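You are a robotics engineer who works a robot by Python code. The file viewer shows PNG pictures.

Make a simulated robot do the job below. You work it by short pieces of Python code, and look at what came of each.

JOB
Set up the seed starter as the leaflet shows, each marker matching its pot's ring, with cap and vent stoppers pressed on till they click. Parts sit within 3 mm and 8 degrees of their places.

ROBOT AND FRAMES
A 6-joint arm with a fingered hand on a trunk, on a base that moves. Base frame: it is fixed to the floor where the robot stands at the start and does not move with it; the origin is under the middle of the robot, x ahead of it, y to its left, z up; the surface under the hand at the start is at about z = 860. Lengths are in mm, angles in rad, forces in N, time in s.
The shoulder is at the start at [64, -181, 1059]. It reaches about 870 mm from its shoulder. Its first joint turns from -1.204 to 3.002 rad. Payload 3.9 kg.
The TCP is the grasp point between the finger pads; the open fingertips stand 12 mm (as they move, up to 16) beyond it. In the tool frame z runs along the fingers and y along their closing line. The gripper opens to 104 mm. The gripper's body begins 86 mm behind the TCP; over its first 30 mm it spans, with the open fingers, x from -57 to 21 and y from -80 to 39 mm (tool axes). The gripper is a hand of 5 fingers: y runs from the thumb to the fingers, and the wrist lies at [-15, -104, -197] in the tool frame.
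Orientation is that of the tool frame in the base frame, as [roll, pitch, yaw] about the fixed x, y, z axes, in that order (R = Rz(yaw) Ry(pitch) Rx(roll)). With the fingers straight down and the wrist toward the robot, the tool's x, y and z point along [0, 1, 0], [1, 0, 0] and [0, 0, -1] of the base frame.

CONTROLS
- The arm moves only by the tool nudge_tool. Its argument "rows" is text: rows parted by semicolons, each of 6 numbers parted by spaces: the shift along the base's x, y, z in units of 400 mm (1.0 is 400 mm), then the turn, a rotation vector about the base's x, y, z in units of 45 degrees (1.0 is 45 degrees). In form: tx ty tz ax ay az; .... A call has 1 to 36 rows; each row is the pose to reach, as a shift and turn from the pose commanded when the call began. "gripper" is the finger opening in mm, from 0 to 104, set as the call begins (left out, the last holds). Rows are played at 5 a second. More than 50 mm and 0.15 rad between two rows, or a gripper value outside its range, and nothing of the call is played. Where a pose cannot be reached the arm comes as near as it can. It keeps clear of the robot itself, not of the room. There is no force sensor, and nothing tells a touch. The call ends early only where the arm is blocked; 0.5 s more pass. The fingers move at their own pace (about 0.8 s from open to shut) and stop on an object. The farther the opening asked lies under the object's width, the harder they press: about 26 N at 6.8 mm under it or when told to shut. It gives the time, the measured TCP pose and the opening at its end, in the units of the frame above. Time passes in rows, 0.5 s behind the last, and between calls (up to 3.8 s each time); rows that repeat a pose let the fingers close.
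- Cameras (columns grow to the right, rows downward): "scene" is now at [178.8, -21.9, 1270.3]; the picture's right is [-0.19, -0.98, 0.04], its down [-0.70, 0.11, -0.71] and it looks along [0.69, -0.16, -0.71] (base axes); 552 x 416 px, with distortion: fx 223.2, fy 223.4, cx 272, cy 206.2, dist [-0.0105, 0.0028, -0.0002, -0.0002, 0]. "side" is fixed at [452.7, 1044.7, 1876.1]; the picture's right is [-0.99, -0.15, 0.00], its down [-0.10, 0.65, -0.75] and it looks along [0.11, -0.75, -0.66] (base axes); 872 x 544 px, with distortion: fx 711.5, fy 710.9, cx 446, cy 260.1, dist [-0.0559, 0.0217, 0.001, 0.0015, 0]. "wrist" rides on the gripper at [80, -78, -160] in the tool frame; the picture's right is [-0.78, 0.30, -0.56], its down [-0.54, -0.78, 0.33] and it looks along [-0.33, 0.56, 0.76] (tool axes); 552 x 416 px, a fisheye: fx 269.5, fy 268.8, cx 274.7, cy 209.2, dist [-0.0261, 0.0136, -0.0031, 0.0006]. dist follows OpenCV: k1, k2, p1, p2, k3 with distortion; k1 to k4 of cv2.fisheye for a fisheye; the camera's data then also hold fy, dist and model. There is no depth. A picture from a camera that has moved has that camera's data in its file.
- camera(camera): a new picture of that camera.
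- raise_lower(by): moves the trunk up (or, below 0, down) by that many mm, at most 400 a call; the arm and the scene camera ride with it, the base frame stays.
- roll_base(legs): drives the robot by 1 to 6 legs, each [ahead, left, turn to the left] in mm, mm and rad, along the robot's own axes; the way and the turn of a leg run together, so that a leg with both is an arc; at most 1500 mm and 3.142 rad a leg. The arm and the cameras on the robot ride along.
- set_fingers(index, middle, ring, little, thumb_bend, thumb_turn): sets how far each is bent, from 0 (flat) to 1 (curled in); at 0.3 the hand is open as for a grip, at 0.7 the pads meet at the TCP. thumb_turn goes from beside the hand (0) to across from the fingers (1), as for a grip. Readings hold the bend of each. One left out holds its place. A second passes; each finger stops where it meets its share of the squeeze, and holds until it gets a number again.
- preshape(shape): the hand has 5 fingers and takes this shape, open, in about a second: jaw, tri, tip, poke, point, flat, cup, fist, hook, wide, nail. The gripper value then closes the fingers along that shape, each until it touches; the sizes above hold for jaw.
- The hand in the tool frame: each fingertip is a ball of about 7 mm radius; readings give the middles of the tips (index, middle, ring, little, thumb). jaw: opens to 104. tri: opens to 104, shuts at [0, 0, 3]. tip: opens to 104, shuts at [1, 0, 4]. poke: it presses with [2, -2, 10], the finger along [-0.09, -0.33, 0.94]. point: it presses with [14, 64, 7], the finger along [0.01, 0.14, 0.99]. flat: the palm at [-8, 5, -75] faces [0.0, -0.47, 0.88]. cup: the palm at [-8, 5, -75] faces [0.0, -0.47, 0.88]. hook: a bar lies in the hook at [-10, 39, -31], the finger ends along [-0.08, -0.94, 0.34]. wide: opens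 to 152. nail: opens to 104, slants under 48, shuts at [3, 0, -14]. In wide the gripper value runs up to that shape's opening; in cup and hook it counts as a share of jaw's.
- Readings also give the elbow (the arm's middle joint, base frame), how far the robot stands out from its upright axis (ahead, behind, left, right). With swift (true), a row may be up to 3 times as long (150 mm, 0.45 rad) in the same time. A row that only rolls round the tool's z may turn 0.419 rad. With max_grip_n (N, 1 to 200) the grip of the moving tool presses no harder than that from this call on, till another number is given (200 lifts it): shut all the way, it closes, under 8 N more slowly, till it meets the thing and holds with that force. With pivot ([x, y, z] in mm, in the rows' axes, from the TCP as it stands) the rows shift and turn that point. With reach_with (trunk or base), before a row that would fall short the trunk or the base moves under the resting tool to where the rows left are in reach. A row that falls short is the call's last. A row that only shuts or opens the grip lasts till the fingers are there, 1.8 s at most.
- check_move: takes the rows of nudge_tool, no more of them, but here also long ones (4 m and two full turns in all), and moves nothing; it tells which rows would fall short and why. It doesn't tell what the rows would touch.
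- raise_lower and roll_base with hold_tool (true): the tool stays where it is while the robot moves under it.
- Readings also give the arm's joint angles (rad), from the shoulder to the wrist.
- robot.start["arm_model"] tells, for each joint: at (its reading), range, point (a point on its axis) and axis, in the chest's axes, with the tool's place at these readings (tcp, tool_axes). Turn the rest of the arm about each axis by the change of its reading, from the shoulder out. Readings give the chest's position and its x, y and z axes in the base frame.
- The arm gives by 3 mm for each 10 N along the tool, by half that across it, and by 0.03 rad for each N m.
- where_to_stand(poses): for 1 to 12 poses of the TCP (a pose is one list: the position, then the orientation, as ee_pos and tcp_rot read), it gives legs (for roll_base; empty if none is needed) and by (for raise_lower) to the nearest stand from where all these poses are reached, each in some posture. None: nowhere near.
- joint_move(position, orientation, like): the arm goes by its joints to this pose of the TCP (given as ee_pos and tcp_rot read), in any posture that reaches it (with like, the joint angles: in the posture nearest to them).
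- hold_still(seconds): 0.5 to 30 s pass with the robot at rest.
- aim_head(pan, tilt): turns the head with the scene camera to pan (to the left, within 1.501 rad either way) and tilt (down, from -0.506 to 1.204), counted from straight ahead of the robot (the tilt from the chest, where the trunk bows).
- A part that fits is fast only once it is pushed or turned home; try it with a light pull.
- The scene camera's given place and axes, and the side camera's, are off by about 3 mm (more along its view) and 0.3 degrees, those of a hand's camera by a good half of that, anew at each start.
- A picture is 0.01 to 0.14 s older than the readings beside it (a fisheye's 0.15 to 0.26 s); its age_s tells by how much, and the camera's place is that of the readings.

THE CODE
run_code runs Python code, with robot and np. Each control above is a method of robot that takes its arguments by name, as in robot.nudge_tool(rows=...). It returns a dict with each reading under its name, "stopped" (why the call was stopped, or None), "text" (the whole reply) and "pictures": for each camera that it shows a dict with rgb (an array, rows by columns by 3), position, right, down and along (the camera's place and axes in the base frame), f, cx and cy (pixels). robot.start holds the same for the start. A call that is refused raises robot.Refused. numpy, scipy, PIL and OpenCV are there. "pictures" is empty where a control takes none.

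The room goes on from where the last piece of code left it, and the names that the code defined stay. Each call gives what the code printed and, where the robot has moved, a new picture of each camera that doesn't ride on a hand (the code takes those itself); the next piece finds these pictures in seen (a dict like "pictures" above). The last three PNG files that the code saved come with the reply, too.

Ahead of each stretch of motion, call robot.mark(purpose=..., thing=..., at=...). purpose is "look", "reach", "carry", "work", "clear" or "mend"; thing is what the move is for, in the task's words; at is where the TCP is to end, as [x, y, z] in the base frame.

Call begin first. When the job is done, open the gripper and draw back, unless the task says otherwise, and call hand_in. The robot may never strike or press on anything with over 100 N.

Request:
begin()

```text
The code runs in /workdir/runs/start0.
t: 0.0
ee_pos: [343.6, -376.5, 1130.4]
tcp_rot: [3.141, -0.003, 1.572]
grip_width: 103.5
shape: jaw
bend: [0.3, 0.3, 0.3, 0.3, 0.3, 0.97]
fingertips: [[6.1, 57.2, 2.7], [-11.3, 59.0, 3.8], [-28.2, 59.5, -0.5], [-43.0, 57.3, -19.4], [-0.4, -59.2, 1.8]]
joint angles: [1.093, 1.859, 0.0, 2.255, 1.941, -1.581, 0.649]
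elbow: [9.3, -499.2, 1142.7]
trunk travel left (down, up): [-175.0, 282.0]
robot x, y, heading: [-1.7, 1.7, -0.002]
stands out: [419.0, 284.0, 284.0, 580.0]
chest position: [25.5, -3.9, 1066.7]
chest axes: [[0.9783, 0.0008, -0.2071], [0.0, 1.0, 0.0037], [0.2071, -0.0037, 0.9783]]
head pan, tilt: [-0.194, 0.579]
at 0 s; pictures: scene, side
```

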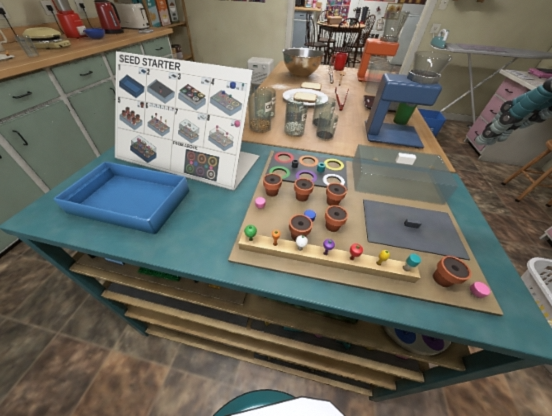

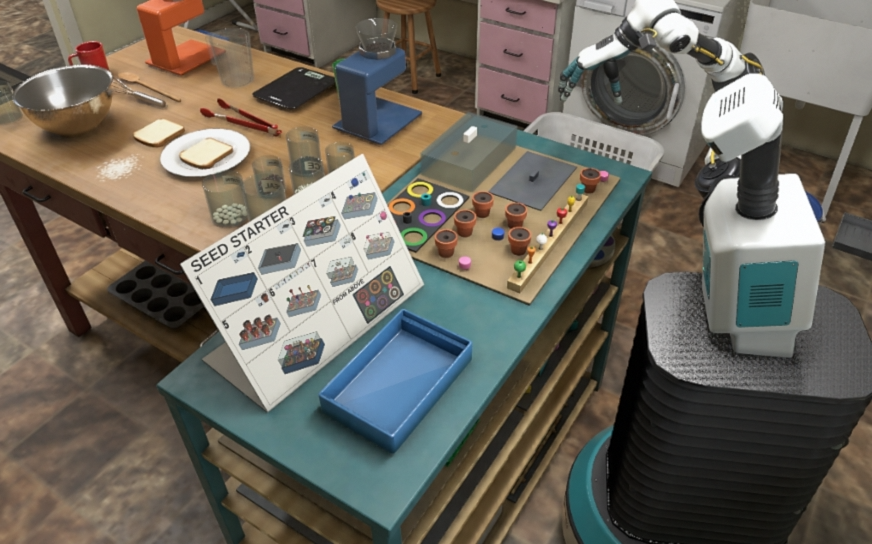

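```python
import cv2, json
from PIL import Image
print(robot.start.keys())
for k,v in robot.start.items():
    if k not in ('pictures','text'): print(k, v)
P=robot.start['pictures']
for k in P:
    print(k,{a:b for a,b in P[k].items() if a!='rgb'})
def crop(img,x0,y0,x1,y1,s,name):
    im=Image.fromarray(img[y0:y1,x0:x1]).resize((int((x1-x0)*s),int((y1-y0)*s)),Image.BICUBIC); im.save(name)
crop(P['side']['rgb'],170,140,440,420,4,'a.png')
crop(P['scene']['rgb'],100,40,270,200,6,'b.png')
crop(P['scene']['rgb'],220,130,510,320,4,'c.png')
```

```text
dict_keys(['stopped', 'text', 't', 'ee_pos', 'tcp_rot', 'grip_width', 'shape', 'bend', 'fingertips', 'joint angles', 'elbow', 'trunk travel left (down, up)', 'robot x, y, heading', 'stands out', 'chest position', 'chest axes', 'head pan, tilt', 'pictures', 'arm_model'])
stopped None
t 0.0
ee_pos [343.6, -376.5, 1130.4]
tcp_rot [3.141, -0.003, 1.572]
grip_width 103.5
shape jaw
bend [0.3, 0.3, 0.3, 0.3, 0.3, 0.97]
fingertips [[6.1, 57.2, 2.7], [-11.3, 59.0, 3.8], [-28.2, 59.5, -0.5], [-43.0, 57.3, -19.4], [-0.4, -59.2, 1.8]]
joint angles [1.093, 1.859, 0.0, 2.255, 1.941, -1.581, 0.649]
elbow [9.3, -499.2, 1142.7]
trunk travel left (down, up) [-175.0, 282.0]
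robot x, y, heading [-1.7, 1.7, -0.002]
stands out [419.0, 284.0, 284.0, 580.0]
chest position [25.5, -3.9, 1066.7]
chest axes [[0.9783, 0.0008, -0.2071], [0.0, 1.0, 0.0037], [0.2071, -0.0037, 0.9783]]
head pan, tilt [-0.194, 0.579]
arm_model {'at': [1.09345, 1.85808, 0.0, 2.25514, 1.94116, -1.58197, 0.64979], 'range': [[-1.15192, 2.96706], [-0.40143, 2.56563], [0.0, 0.0], [0.03491, 2.51327], [-2.86234, 2.86234], [-2.00713, 2.00713], [-3.00197, 3.00197]], 'point': [[38.8, -107.6, 1.3], [38.8, -177.3, 1.6], [13.7, -272.5, 14.8], [-31.1, -494.4, 72.3], [21.7, -457.5, 150.7], [152.3, -381.2, 303.7], [193.8, -381.5, 267.6]], 'axis': [[-0.0008, -1.0, 0.0037], [-0.4588, -0.0029, -0.8885], [0.0, 0.0, 0.0], [-0.8519, 0.2857, 0.4389], [0.5151, 0.6081, 0.604], [0.3963, -0.7939, 0.4612], [0.7542, -0.005, -0.6566]], 'slides': [False, False, False, False, False, False, False], 'tcp': [295.4, -367.5, 132.3], 'tool_axes': [[0.0012, 1.0, -0.0062], [0.9783, 0.0002, 0.2072], [0.2072, -0.0063, -0.9783]]}
scene {'position': array([ 178.8,  -21.9, 1270.3]), 'right': array([-0.1884, -0.9814,  0.0362]), 'down': array([-0.6992,  0.1081, -0.7068]), 'along': array([ 0.6897, -0.1584, -0.7065]), 'f': 223.2, 'cx': 272.0, 'cy': 206.2, 'fy': 223.4, 'dist': array([-0.0105,  0.0028, -0.0002, -0.0002,  0.    ]), 'model': 'radial', 'age_s': 0.026}
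wrist {'position': array([ 265.8, -296.3, 1289.9]), 'right': array([ 0.2972, -0.7767,  0.5554]), 'down': array([-0.7766, -0.5351, -0.3327]), 'along': array([ 0.5556, -0.3324, -0.7621]), 'f': 269.5, 'cx': 274.7, 'cy': 209.2, 'fy': 268.8, 'dist': array([-0.0261,  0.0136, -0.0031,  0.0006]), 'model': 'fisheye', 'age_s': 0.24}
side {'position': array([ 452.7, 1044.7, 1876.1]), 'right': array([-0.9892, -0.1468,  0.    ]), 'down': array([-0.0963,  0.6488, -0.7548]), 'along': array([ 0.1108, -0.7466, -0.656 ]), 'f': 711.5, 'cx': 446.0, 'cy': 260.1, 'fy': 710.9, 'dist': array([-0.0559,  0.0217,  0.001 ,  0.0015,  0.    ]), 'model': 'radial', 'age_s': 0.033}
at 0 s; pictures: a.png, b.png, c.png
```

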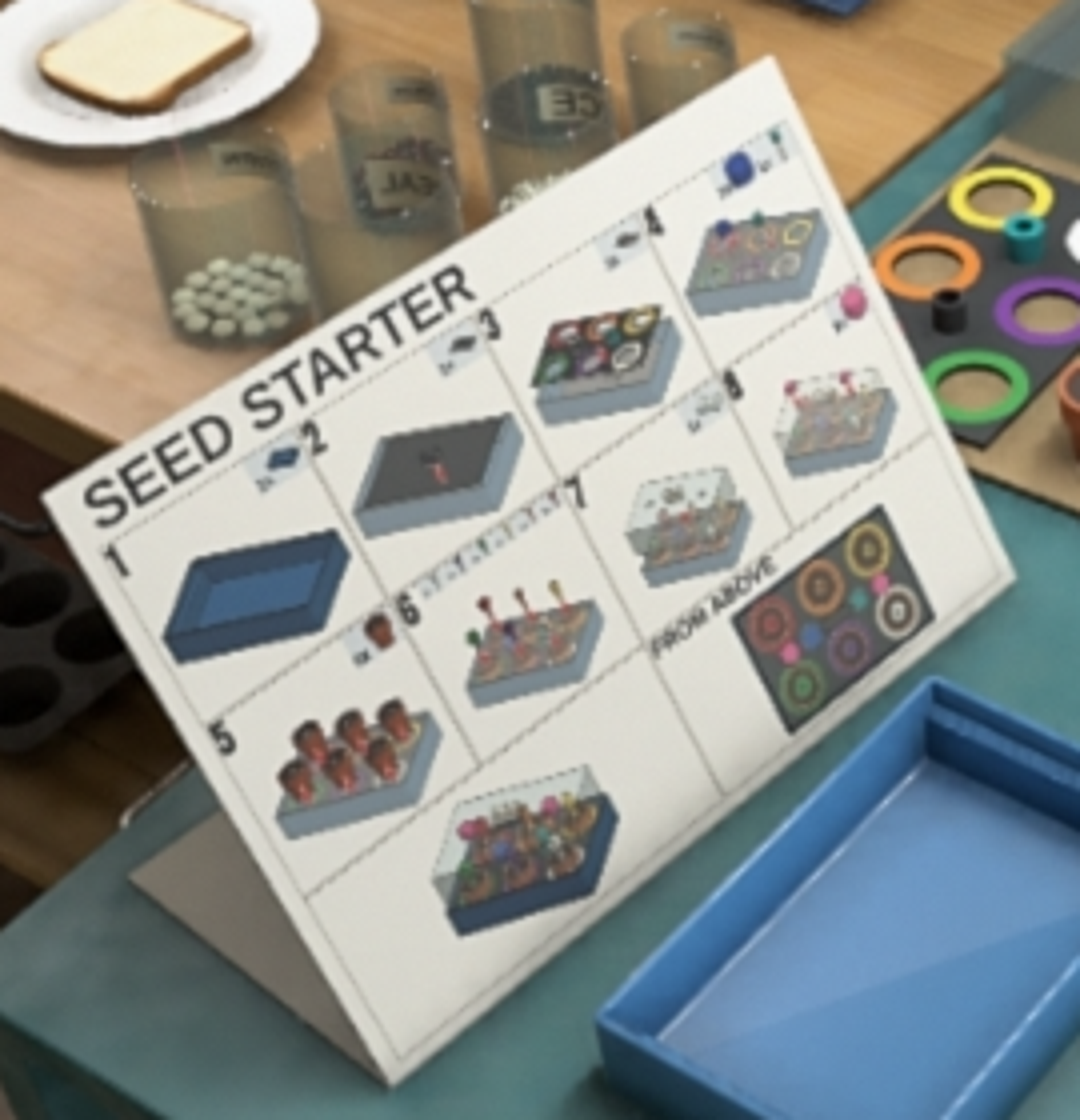

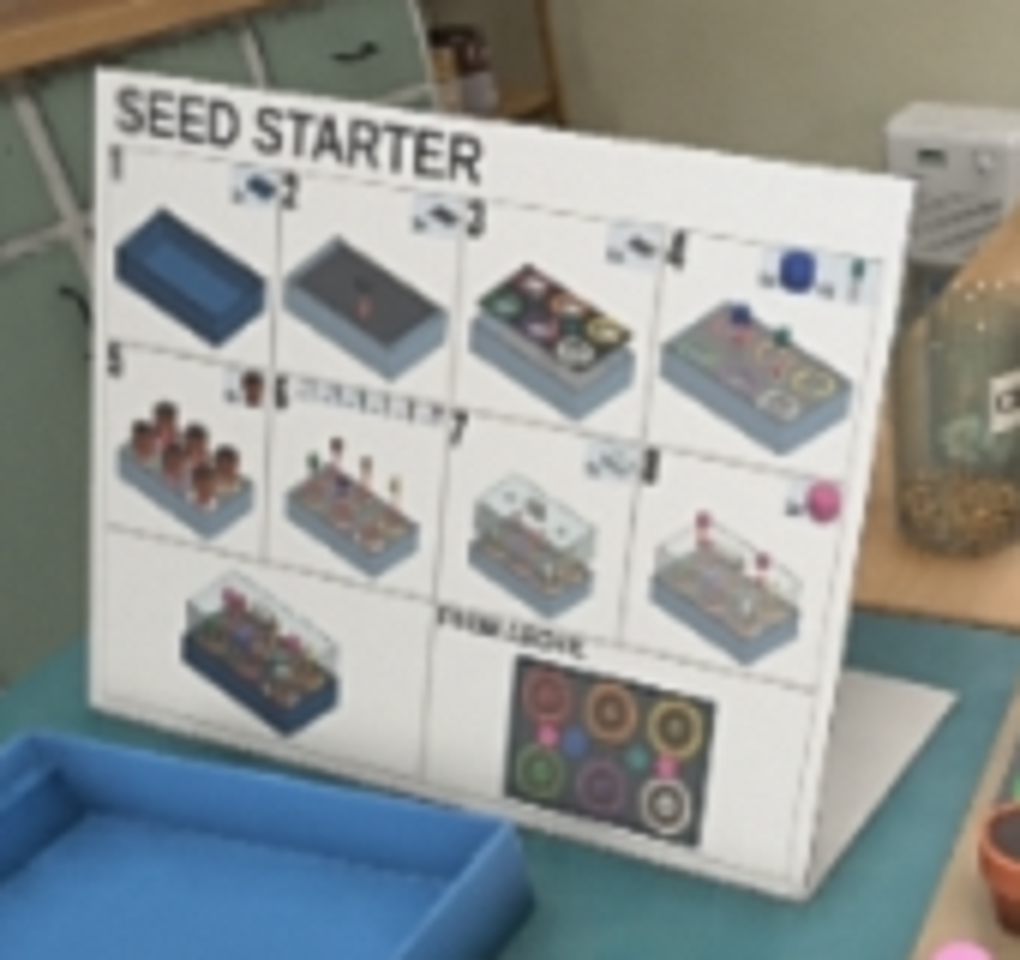

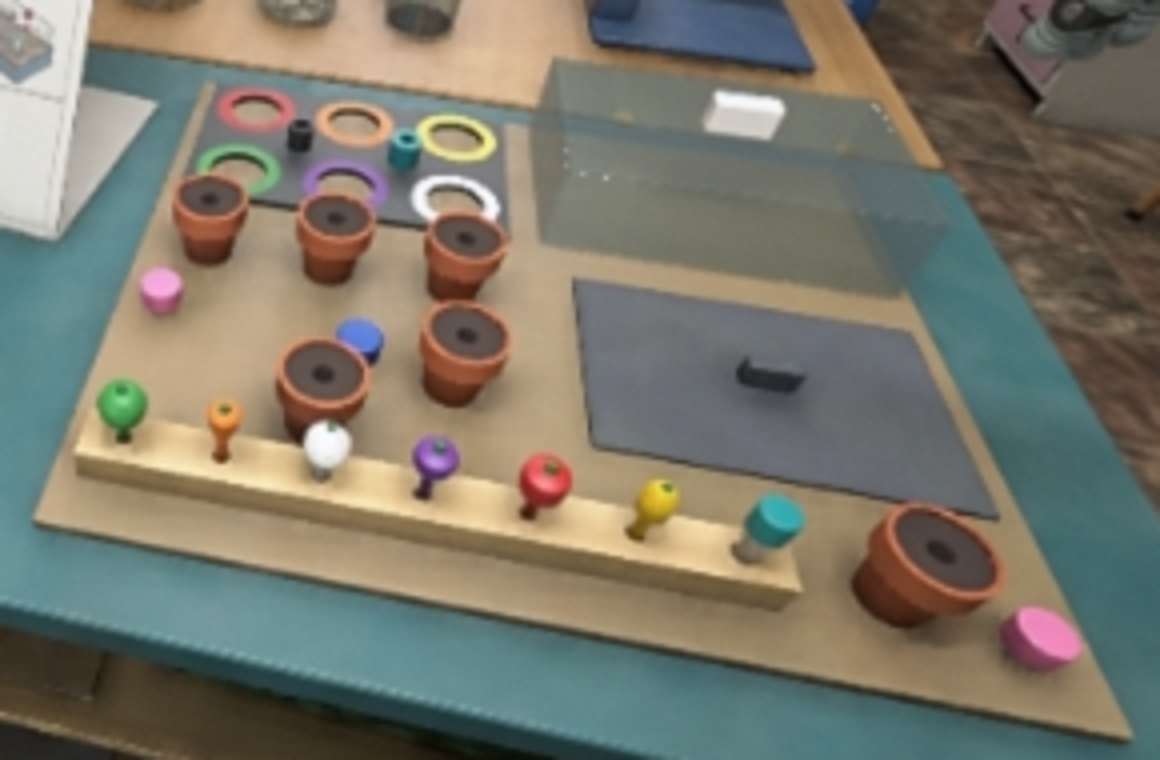

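```python
r=robot.camera(camera='wrist'); w0=r['pictures']['wrist']
print(r['text'])
crop(w0['rgb'],0,0,552,416,2,'a.png')
crop(P['side']['rgb'],380,100,640,320,5,'b.png')
crop(P['side']['rgb'],300,290,490,460,6,'c.png')
```

```text
taken
at 0 s; pictures: a.png, b.png, c.png
```

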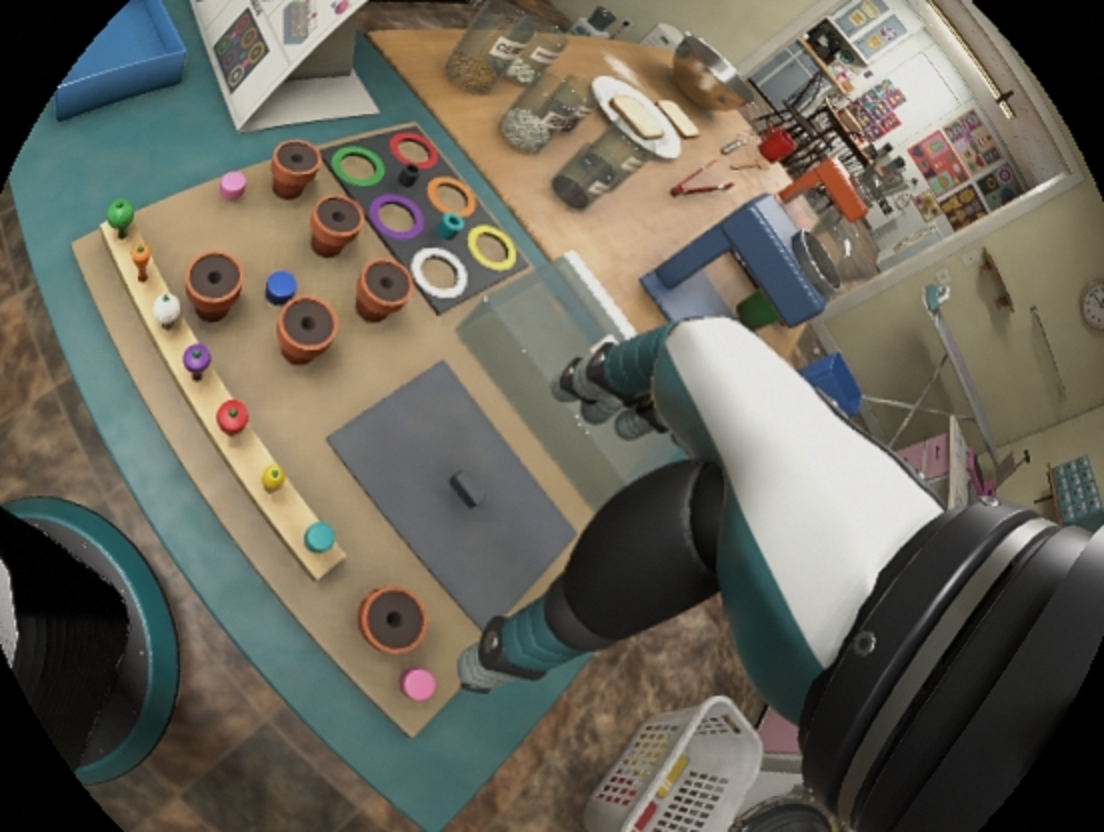

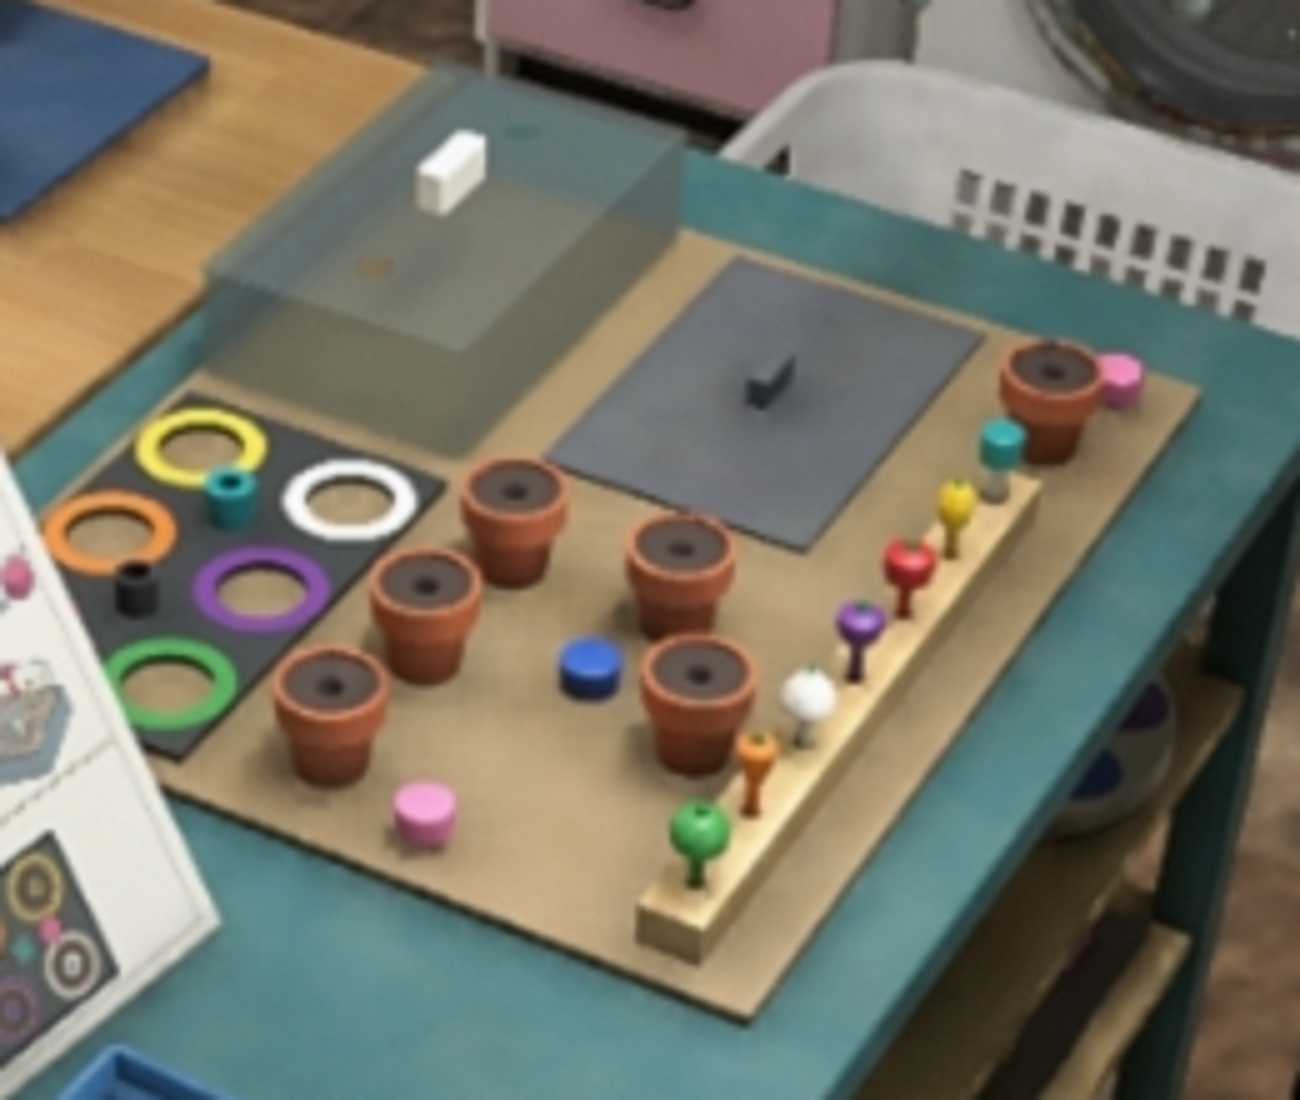

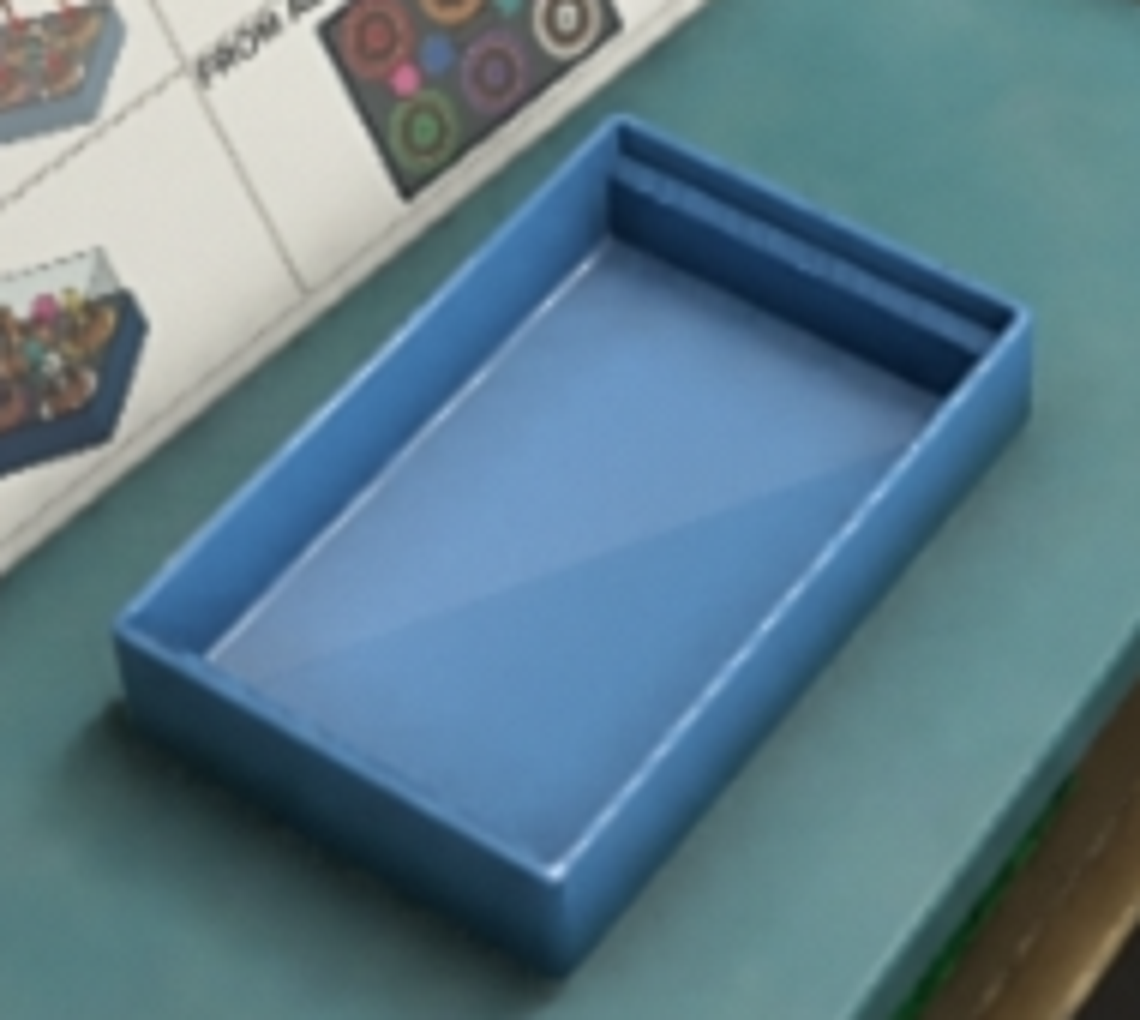

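```python
from scipy.spatial.transform import Rotation as Rot
from scipy.optimize import least_squares
from PIL import ImageDraw
import os, pickle
lib = r'''
import numpy as np, cv2
from PIL import Image, ImageDraw
from scipy.spatial.transform import Rotation as Rot
from scipy.optimize import least_squares
def Kmat(c): return np.array([[c['f'],0,c['cx']],[0,c.get('fy',c['f']),c['cy']],[0,0,1.]])
def Rc(c):
    M=np.array([c['right'],c['down'],c['along']],float)
    u,s,vt=np.linalg.svd(M); return u@vt
def proj(c,X):
    X=np.atleast_2d(np.array(X,float)); p=(X-c['position'])@Rc(c).T
    d=np.array(c['dist'],float)
    if c['model']=='fisheye':
        r=np.hypot(p[:,0],p[:,1]); th=np.arctan2(r,p[:,2])
        td=th*(1+d[0]*th**2+d[1]*th**4+d[2]*th**6+d[3]*th**8)
        x=p[:,0]/np.maximum(r,1e-9)*td; y=p[:,1]/np.maximum(r,1e-9)*td
    else:
        a=p[:,0]/p[:,2]; b=p[:,1]/p[:,2]; r2=a*a+b*b
        k=1+d[0]*r2+d[1]*r2**2+d[4]*r2**3
        x=a*k+2*d[2]*a*b+d[3]*(r2+2*a*a); y=b*k+d[2]*(r2+2*b*b)+2*d[3]*a*b
    return np.stack([c['f']*x+c['cx'],c['fy']*y+c['cy']],1)
def rays(c,uv):
    uv=np.atleast_2d(np.array(uv,float)); d=np.array(c['dist'],float)
    if c['model']=='fisheye':
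        x=(uv[:,0]-c['cx'])/c['f']; y=(uv[:,1]-c['cy'])/c['fy']; td=np.hypot(x,y); th=td.copy()
        for i in range(20): th=td/(1+d[0]*th**2+d[1]*th**4+d[2]*th**6+d[3]*th**8)
        s=np.sin(th)/np.maximum(td,1e-9); v=np.stack([x*s,y*s,np.cos(th)],1)
    else:
        n=cv2.undistortPointsIter(uv.reshape(-1,1,2),Kmat(c),d,None,None,(3,50,1e-9)).reshape(-1,2)
        v=np.c_[n,np.ones(len(n))]; v/=np.linalg.norm(v,axis=1)[:,None]
    return v@Rc(c)
def onz(c,uv,z):
    v=rays(c,uv); t=(z-c['position'][2])/v[:,2]; o=c['position']+v*t[:,None]
    return o[0] if len(o)==1 else o
def tri(obs):
    A=np.zeros((3,3)); b=np.zeros(3)
    for c,uv in obs:
        v=rays(c,uv)[0]; M=np.eye(3)-np.outer(v,v); A+=M; b+=M@c['position']
    X=np.linalg.solve(A,b)
    s=least_squares(lambda X: np.concatenate([proj(c,X)[0]-uv for c,uv in obs]),X)
    return s.x, s.fun
def view(c,box,s,name,pts=None,lines=None,grid=10,gain=1.0,gamma=1.0):
    x0,y0,x1,y1=[int(round(b)) for b in box]
    img=c['rgb'].astype(np.float32)
    if gain!=1 or gamma!=1: img=255*np.clip(img/255*gain,0,1)**gamma
    M=np.array([[s,0,(0.5-x0)*s-0.5],[0,s,(0.5-y0)*s-0.5]],float)
    o=cv2.warpAffine(img,M,(int((x1-x0)*s),int((y1-y0)*s)),flags=cv2.INTER_CUBIC)
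    im=Image.fromarray(np.clip(o,0,255).astype(np.uint8)); dr=ImageDraw.Draw(im)
    T=lambda u,v:((u-x0+.5)*s-.5,(v-y0+.5)*s-.5)
    if grid:
        for u in range((x0//grid+1)*grid,x1,grid):
            a=T(u,0)[0]; dr.line([a,0,a,6],fill=(255,255,0)); dr.text((a-8,7),str(u),fill=(255,255,0))
            for v in range((y0//grid+1)*grid,y1,grid):
                b=T(0,v)[1]; dr.point([(a,b),(a+1,b),(a,b+1),(a-1,b),(a,b-1)],fill=(255,255,0))
        for v in range((y0//grid+1)*grid,y1,grid):
            b=T(0,v)[1]; dr.line([0,b,6,b],fill=(255,255,0)); dr.text((8,b-5),str(v),fill=(255,255,0))
    if pts is not None:
        for u,v in proj(c,pts):
            a,b=T(u,v); dr.line([a-4,b,a+4,b],fill=(255,0,0)); dr.line([a,b-4,a,b+4],fill=(255,0,0))
    if lines is not None:
        for L in lines:
            q=[T(u,v) for u,v in proj(c,L)]; dr.line(q,fill=(255,0,0))
    if name: im.save(name)
    return im
def ortho(c,z,xr,yr,s,name=None,lines=None,pts=None,grid=20,gain=1.0,gamma=1.0):
    # picture: up = +x, left = +y
    W=int((yr[1]-yr[0])*s); H=int((xr[1]-xr[0])*s)
    jj,ii=np.meshgrid(np.arange(W),np.arange(H))
    X=np.stack([xr[1]-ii/s,yr[1]-jj/s,np.full(ii.shape,z,float)],-1).reshape(-1,3)
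    uv=proj(c,X).reshape(H,W,2).astype(np.float32)
    img=c['rgb'].astype(np.float32)
    if gain!=1 or gamma!=1: img=255*np.clip(img/255*gain,0,1)**gamma
    o=np.clip(cv2.remap(img,uv[...,0],uv[...,1],cv2.INTER_CUBIC),0,255).astype(np.uint8)
    im=Image.fromarray(o); dr=ImageDraw.Draw(im)
    T=lambda x,y:((yr[1]-y)*s,(xr[1]-x)*s)
    if grid:
        xs=range(int(np.ceil(xr[0]/grid))*grid,int(xr[1]),grid); ys=range(int(np.ceil(yr[0]/grid))*grid,int(yr[1]),grid)
        for x in xs:
            dr.text((2,T(x,0)[1]-5),str(x),fill=(255,255,0))
            for y in ys:
                a,b=T(x,y); dr.point([(a,b),(a+1,b),(a,b+1),(a-1,b),(a,b-1)],fill=(255,255,0))
        for y in ys: dr.text((T(0,y)[0]-10,2),str(y),fill=(255,255,0))
    if lines is not None:
        for L in lines: dr.line([T(p[0],p[1]) for p in L],fill=(255,0,0))
    if pts is not None:
        for p in pts:
            a,b=T(p[0],p[1]); dr.line([a-4,b,a+4,b],fill=(255,0,0)); dr.line([a,b-4,a,b+4],fill=(255,0,0))
    if name: im.save(name)
    return im
def circ(p,r,n=48):
    t=np.linspace(0,2*np.pi,n+1); return np.c_[p[0]+r*np.cos(t),p[1]+r*np.sin(t),np.full(n+1,p[2])]
def rect(cx,cy,z,a,b,yaw,n=12):
    # a: size along x, b: size along y
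    C=np.array([[1,1],[1,-1],[-1,-1],[-1,1],[1,1]])*[a/2,b/2]
    Q=np.concatenate([np.linspace(C[i],C[i+1],n,endpoint=False) for i in range(4)]+[C[:1]])
    R=np.array([[np.cos(yaw),-np.sin(yaw)],[np.sin(yaw),np.cos(yaw)]])
    Q=Q@R.T+[cx,cy]; return np.c_[Q,np.full(len(Q),z)]
def tile(ims,name,cols=None):
    cols=cols or len(ims); w=max(i.width for i in ims); h=max(i.height for i in ims); rows=(len(ims)+cols-1)//cols
    o=Image.new('RGB',(w*cols,h*rows))
    for k,i in enumerate(ims): o.paste(i,((k%cols)*w,(k//cols)*h))
    o.save(name)
'''
open('lib.py','w').write(lib); exec(lib)
np.set_printoptions(precision=2,suppress=True,linewidth=150)
sc0=P['scene']; sd0=P['side']
a=robot.camera(camera='side')['pictures']['side']
print(np.abs(a['rgb'].astype(int)-sd0['rgb']).mean())
view(sc0,(45,150,205,245),7,'a.png')
view(sd0,(310,300,480,460),6,'b.png')
view(w0,(10,0,210,130),6,'c.png')
```

```text
0.7983471341518259
at 0 s; pictures: a.png, b.png, c.png
```

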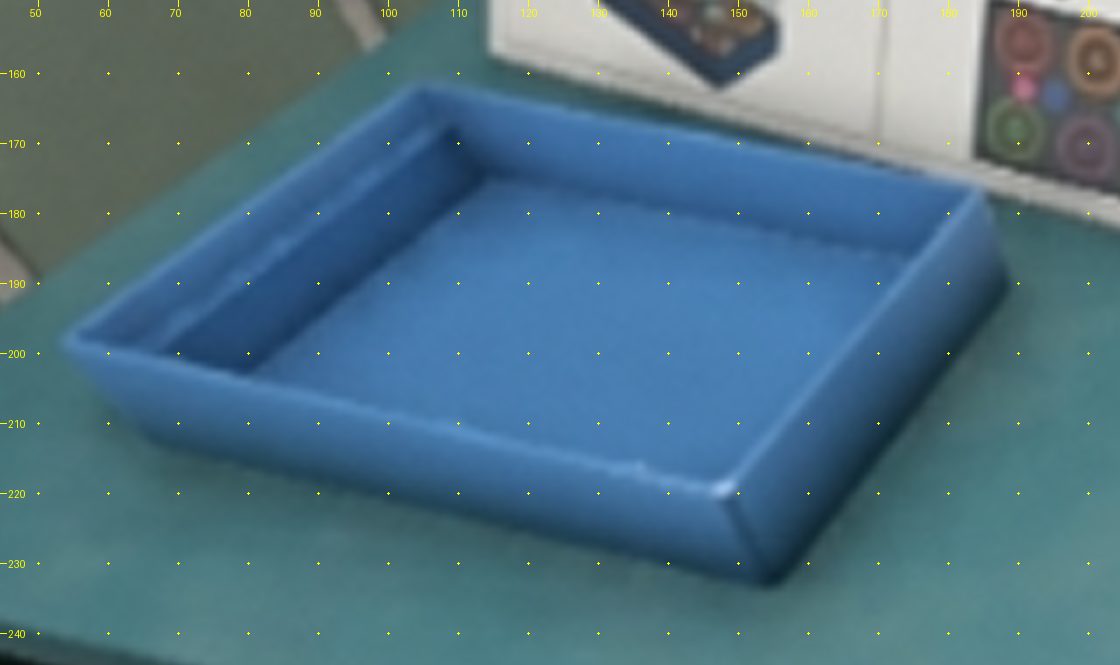

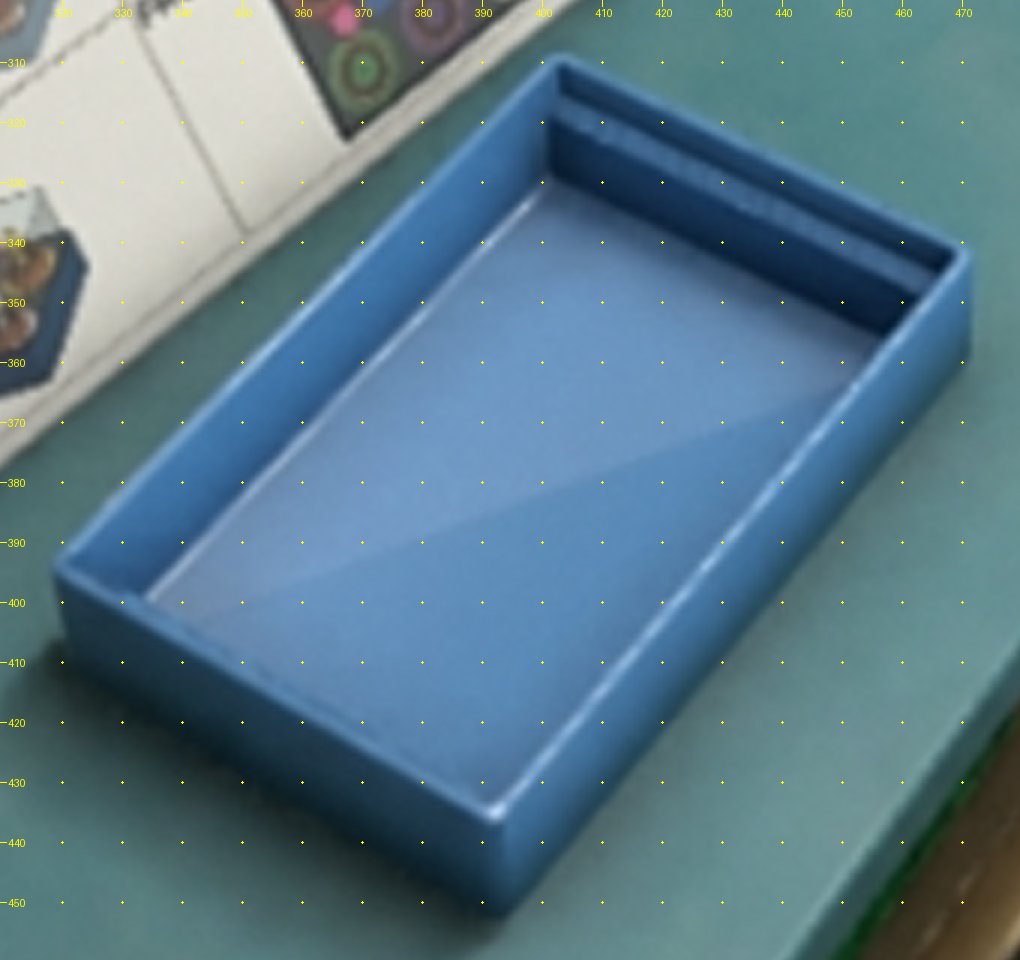

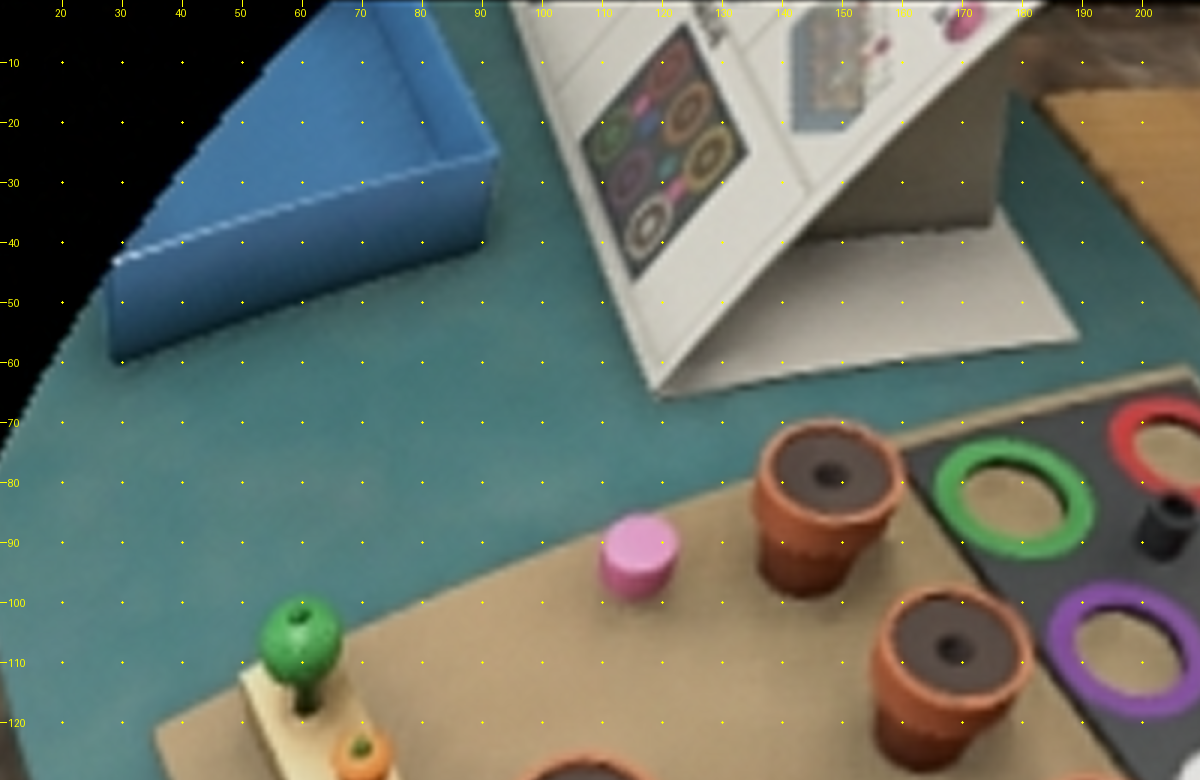

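```python
T={'nearR':[(sc0,(148,219.3)),(sd0,(470.5,342))],
'farR':[(sc0,(184,176.7)),(sd0,(403,309.5)),(w0,(92,25))],
'farL':[(sc0,(104.5,162.2)),(sd0,(319.5,394.5))],
'nearL':[(sc0,(54.5,198.3)),(sd0,(392,435))],
'nearR_b':[(sc0,(155,233)),(sd0,(471,358.5)),(w0,(29,60))]}
for k,v in T.items(): print(k,*tri(v))
view(sc0,(220,140,390,285),7,'a.png')
view(sd0,(380,160,560,310),7,'b.png')
view(w0,(25,55,275,235),5,'c.png')
```

```text
nearR [536.97 164.05 907.87] [ 0.36 -0.96  0.6   0.67]
farR [674.52 102.02 910.18] [-0.12 -0.94  0.7   0.71  0.67  0.18]
farL [778.09 321.43 906.78] [ 0.48 -1.13  0.43  0.63]
nearL [638.2  384.25 907.5 ] [ 0.44 -1.24  0.66  0.69]
nearR_b [534.6  164.67 863.93] [-0.23 -0.85  0.77  0.47  0.67  0.27]
at 0 s; pictures: a.png, b.png, c.png
```

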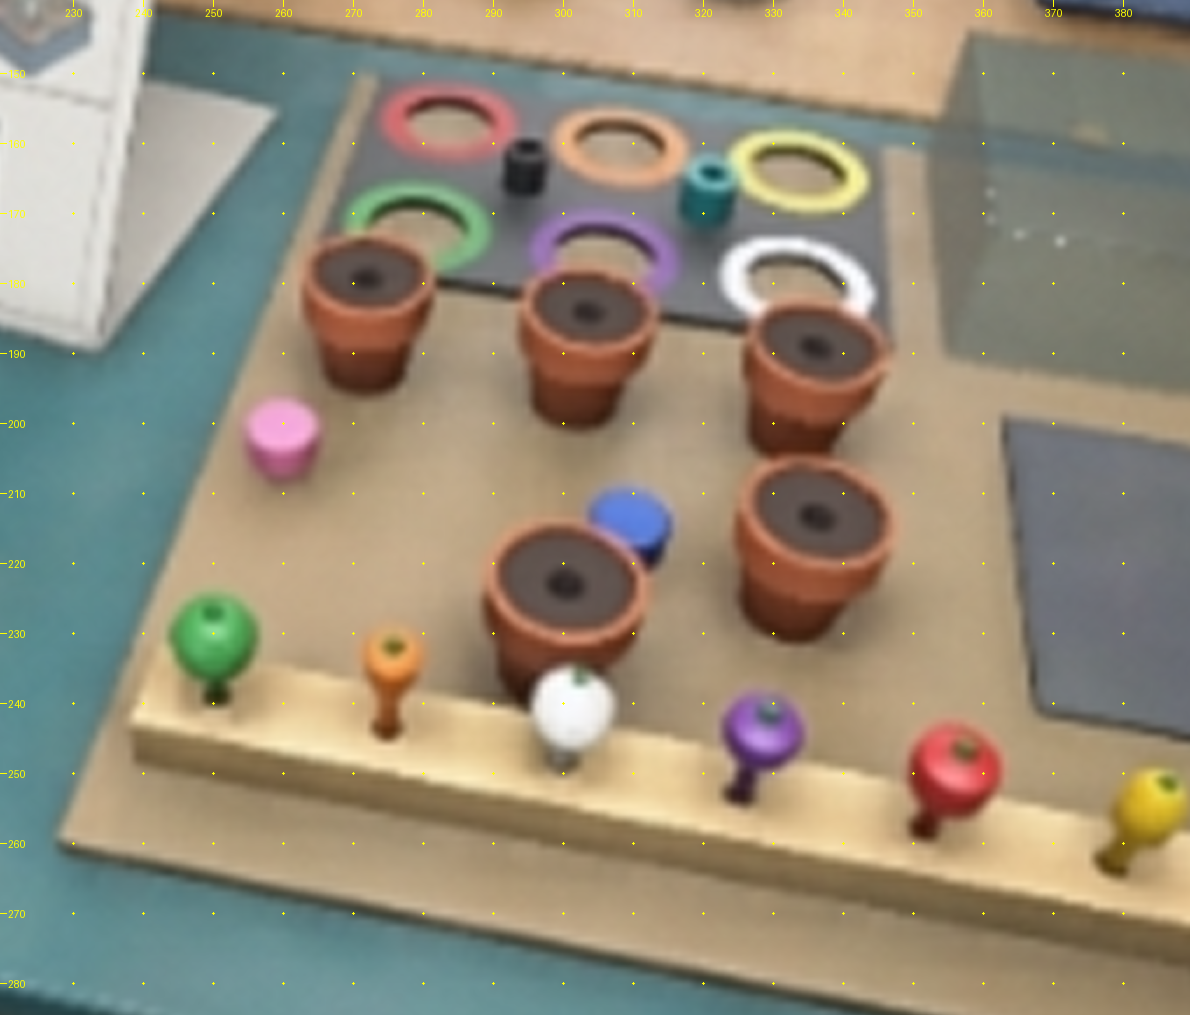

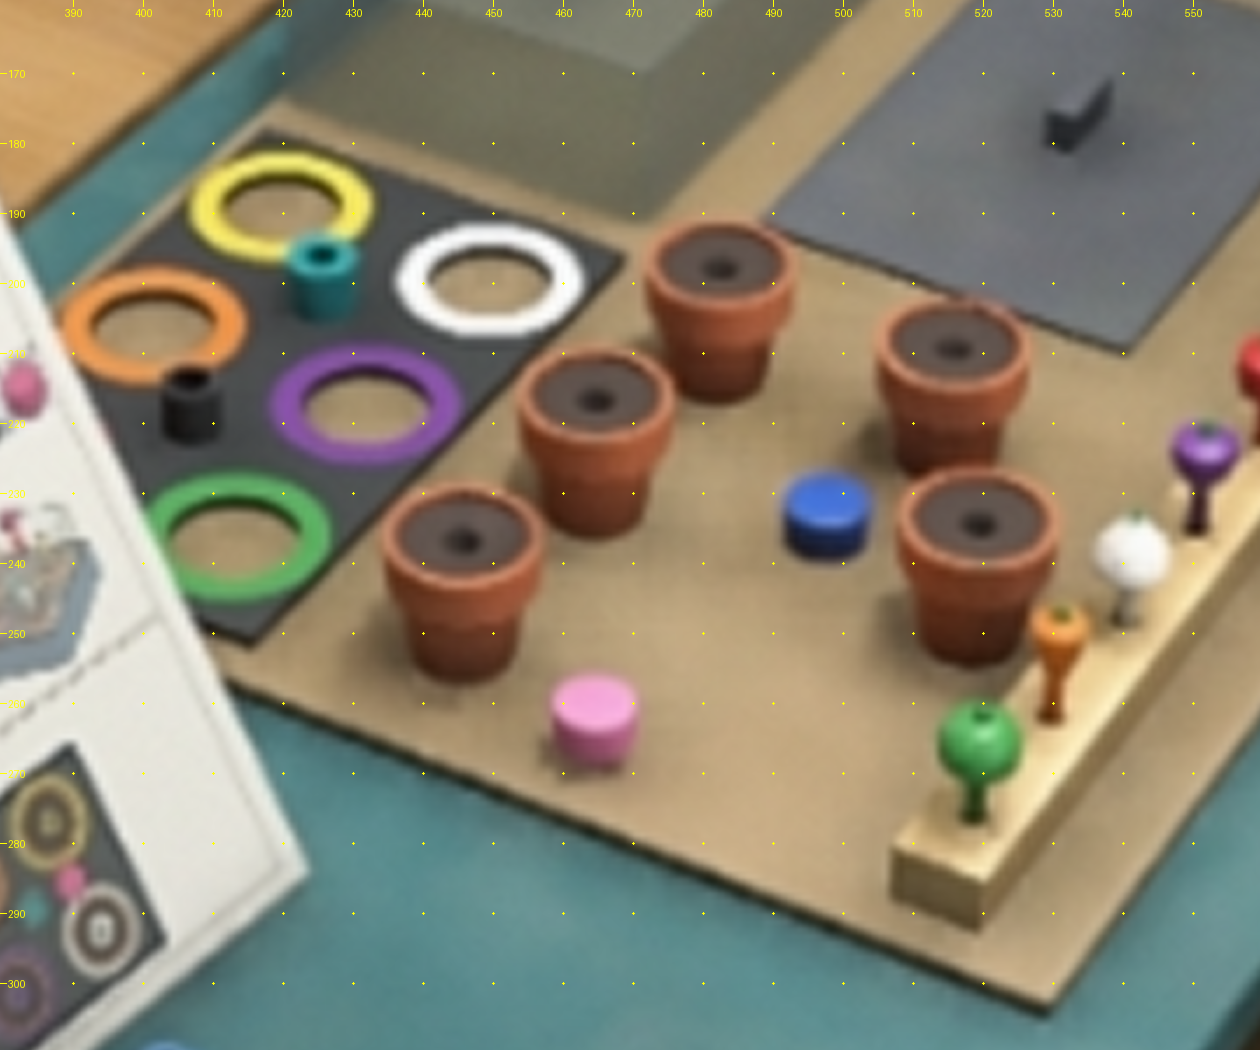

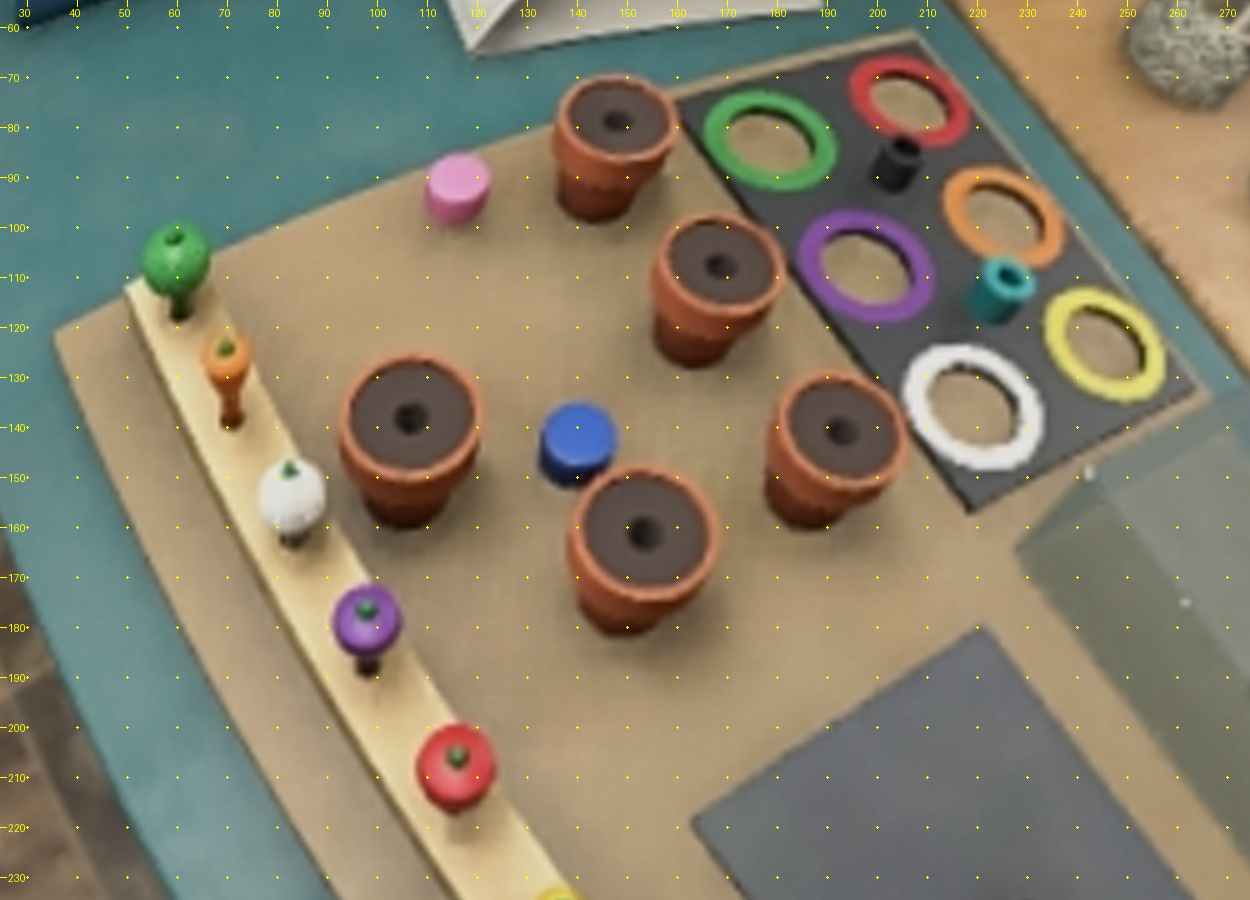

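```python
view(sc0,(340,135,510,320),6,'a.png')
view(sd0,(410,105,630,225),6,'b.png')
view(w0,(120,115,340,375),4.5,'c.png')
```

```text
at 0 s; pictures: a.png, b.png, c.png
```

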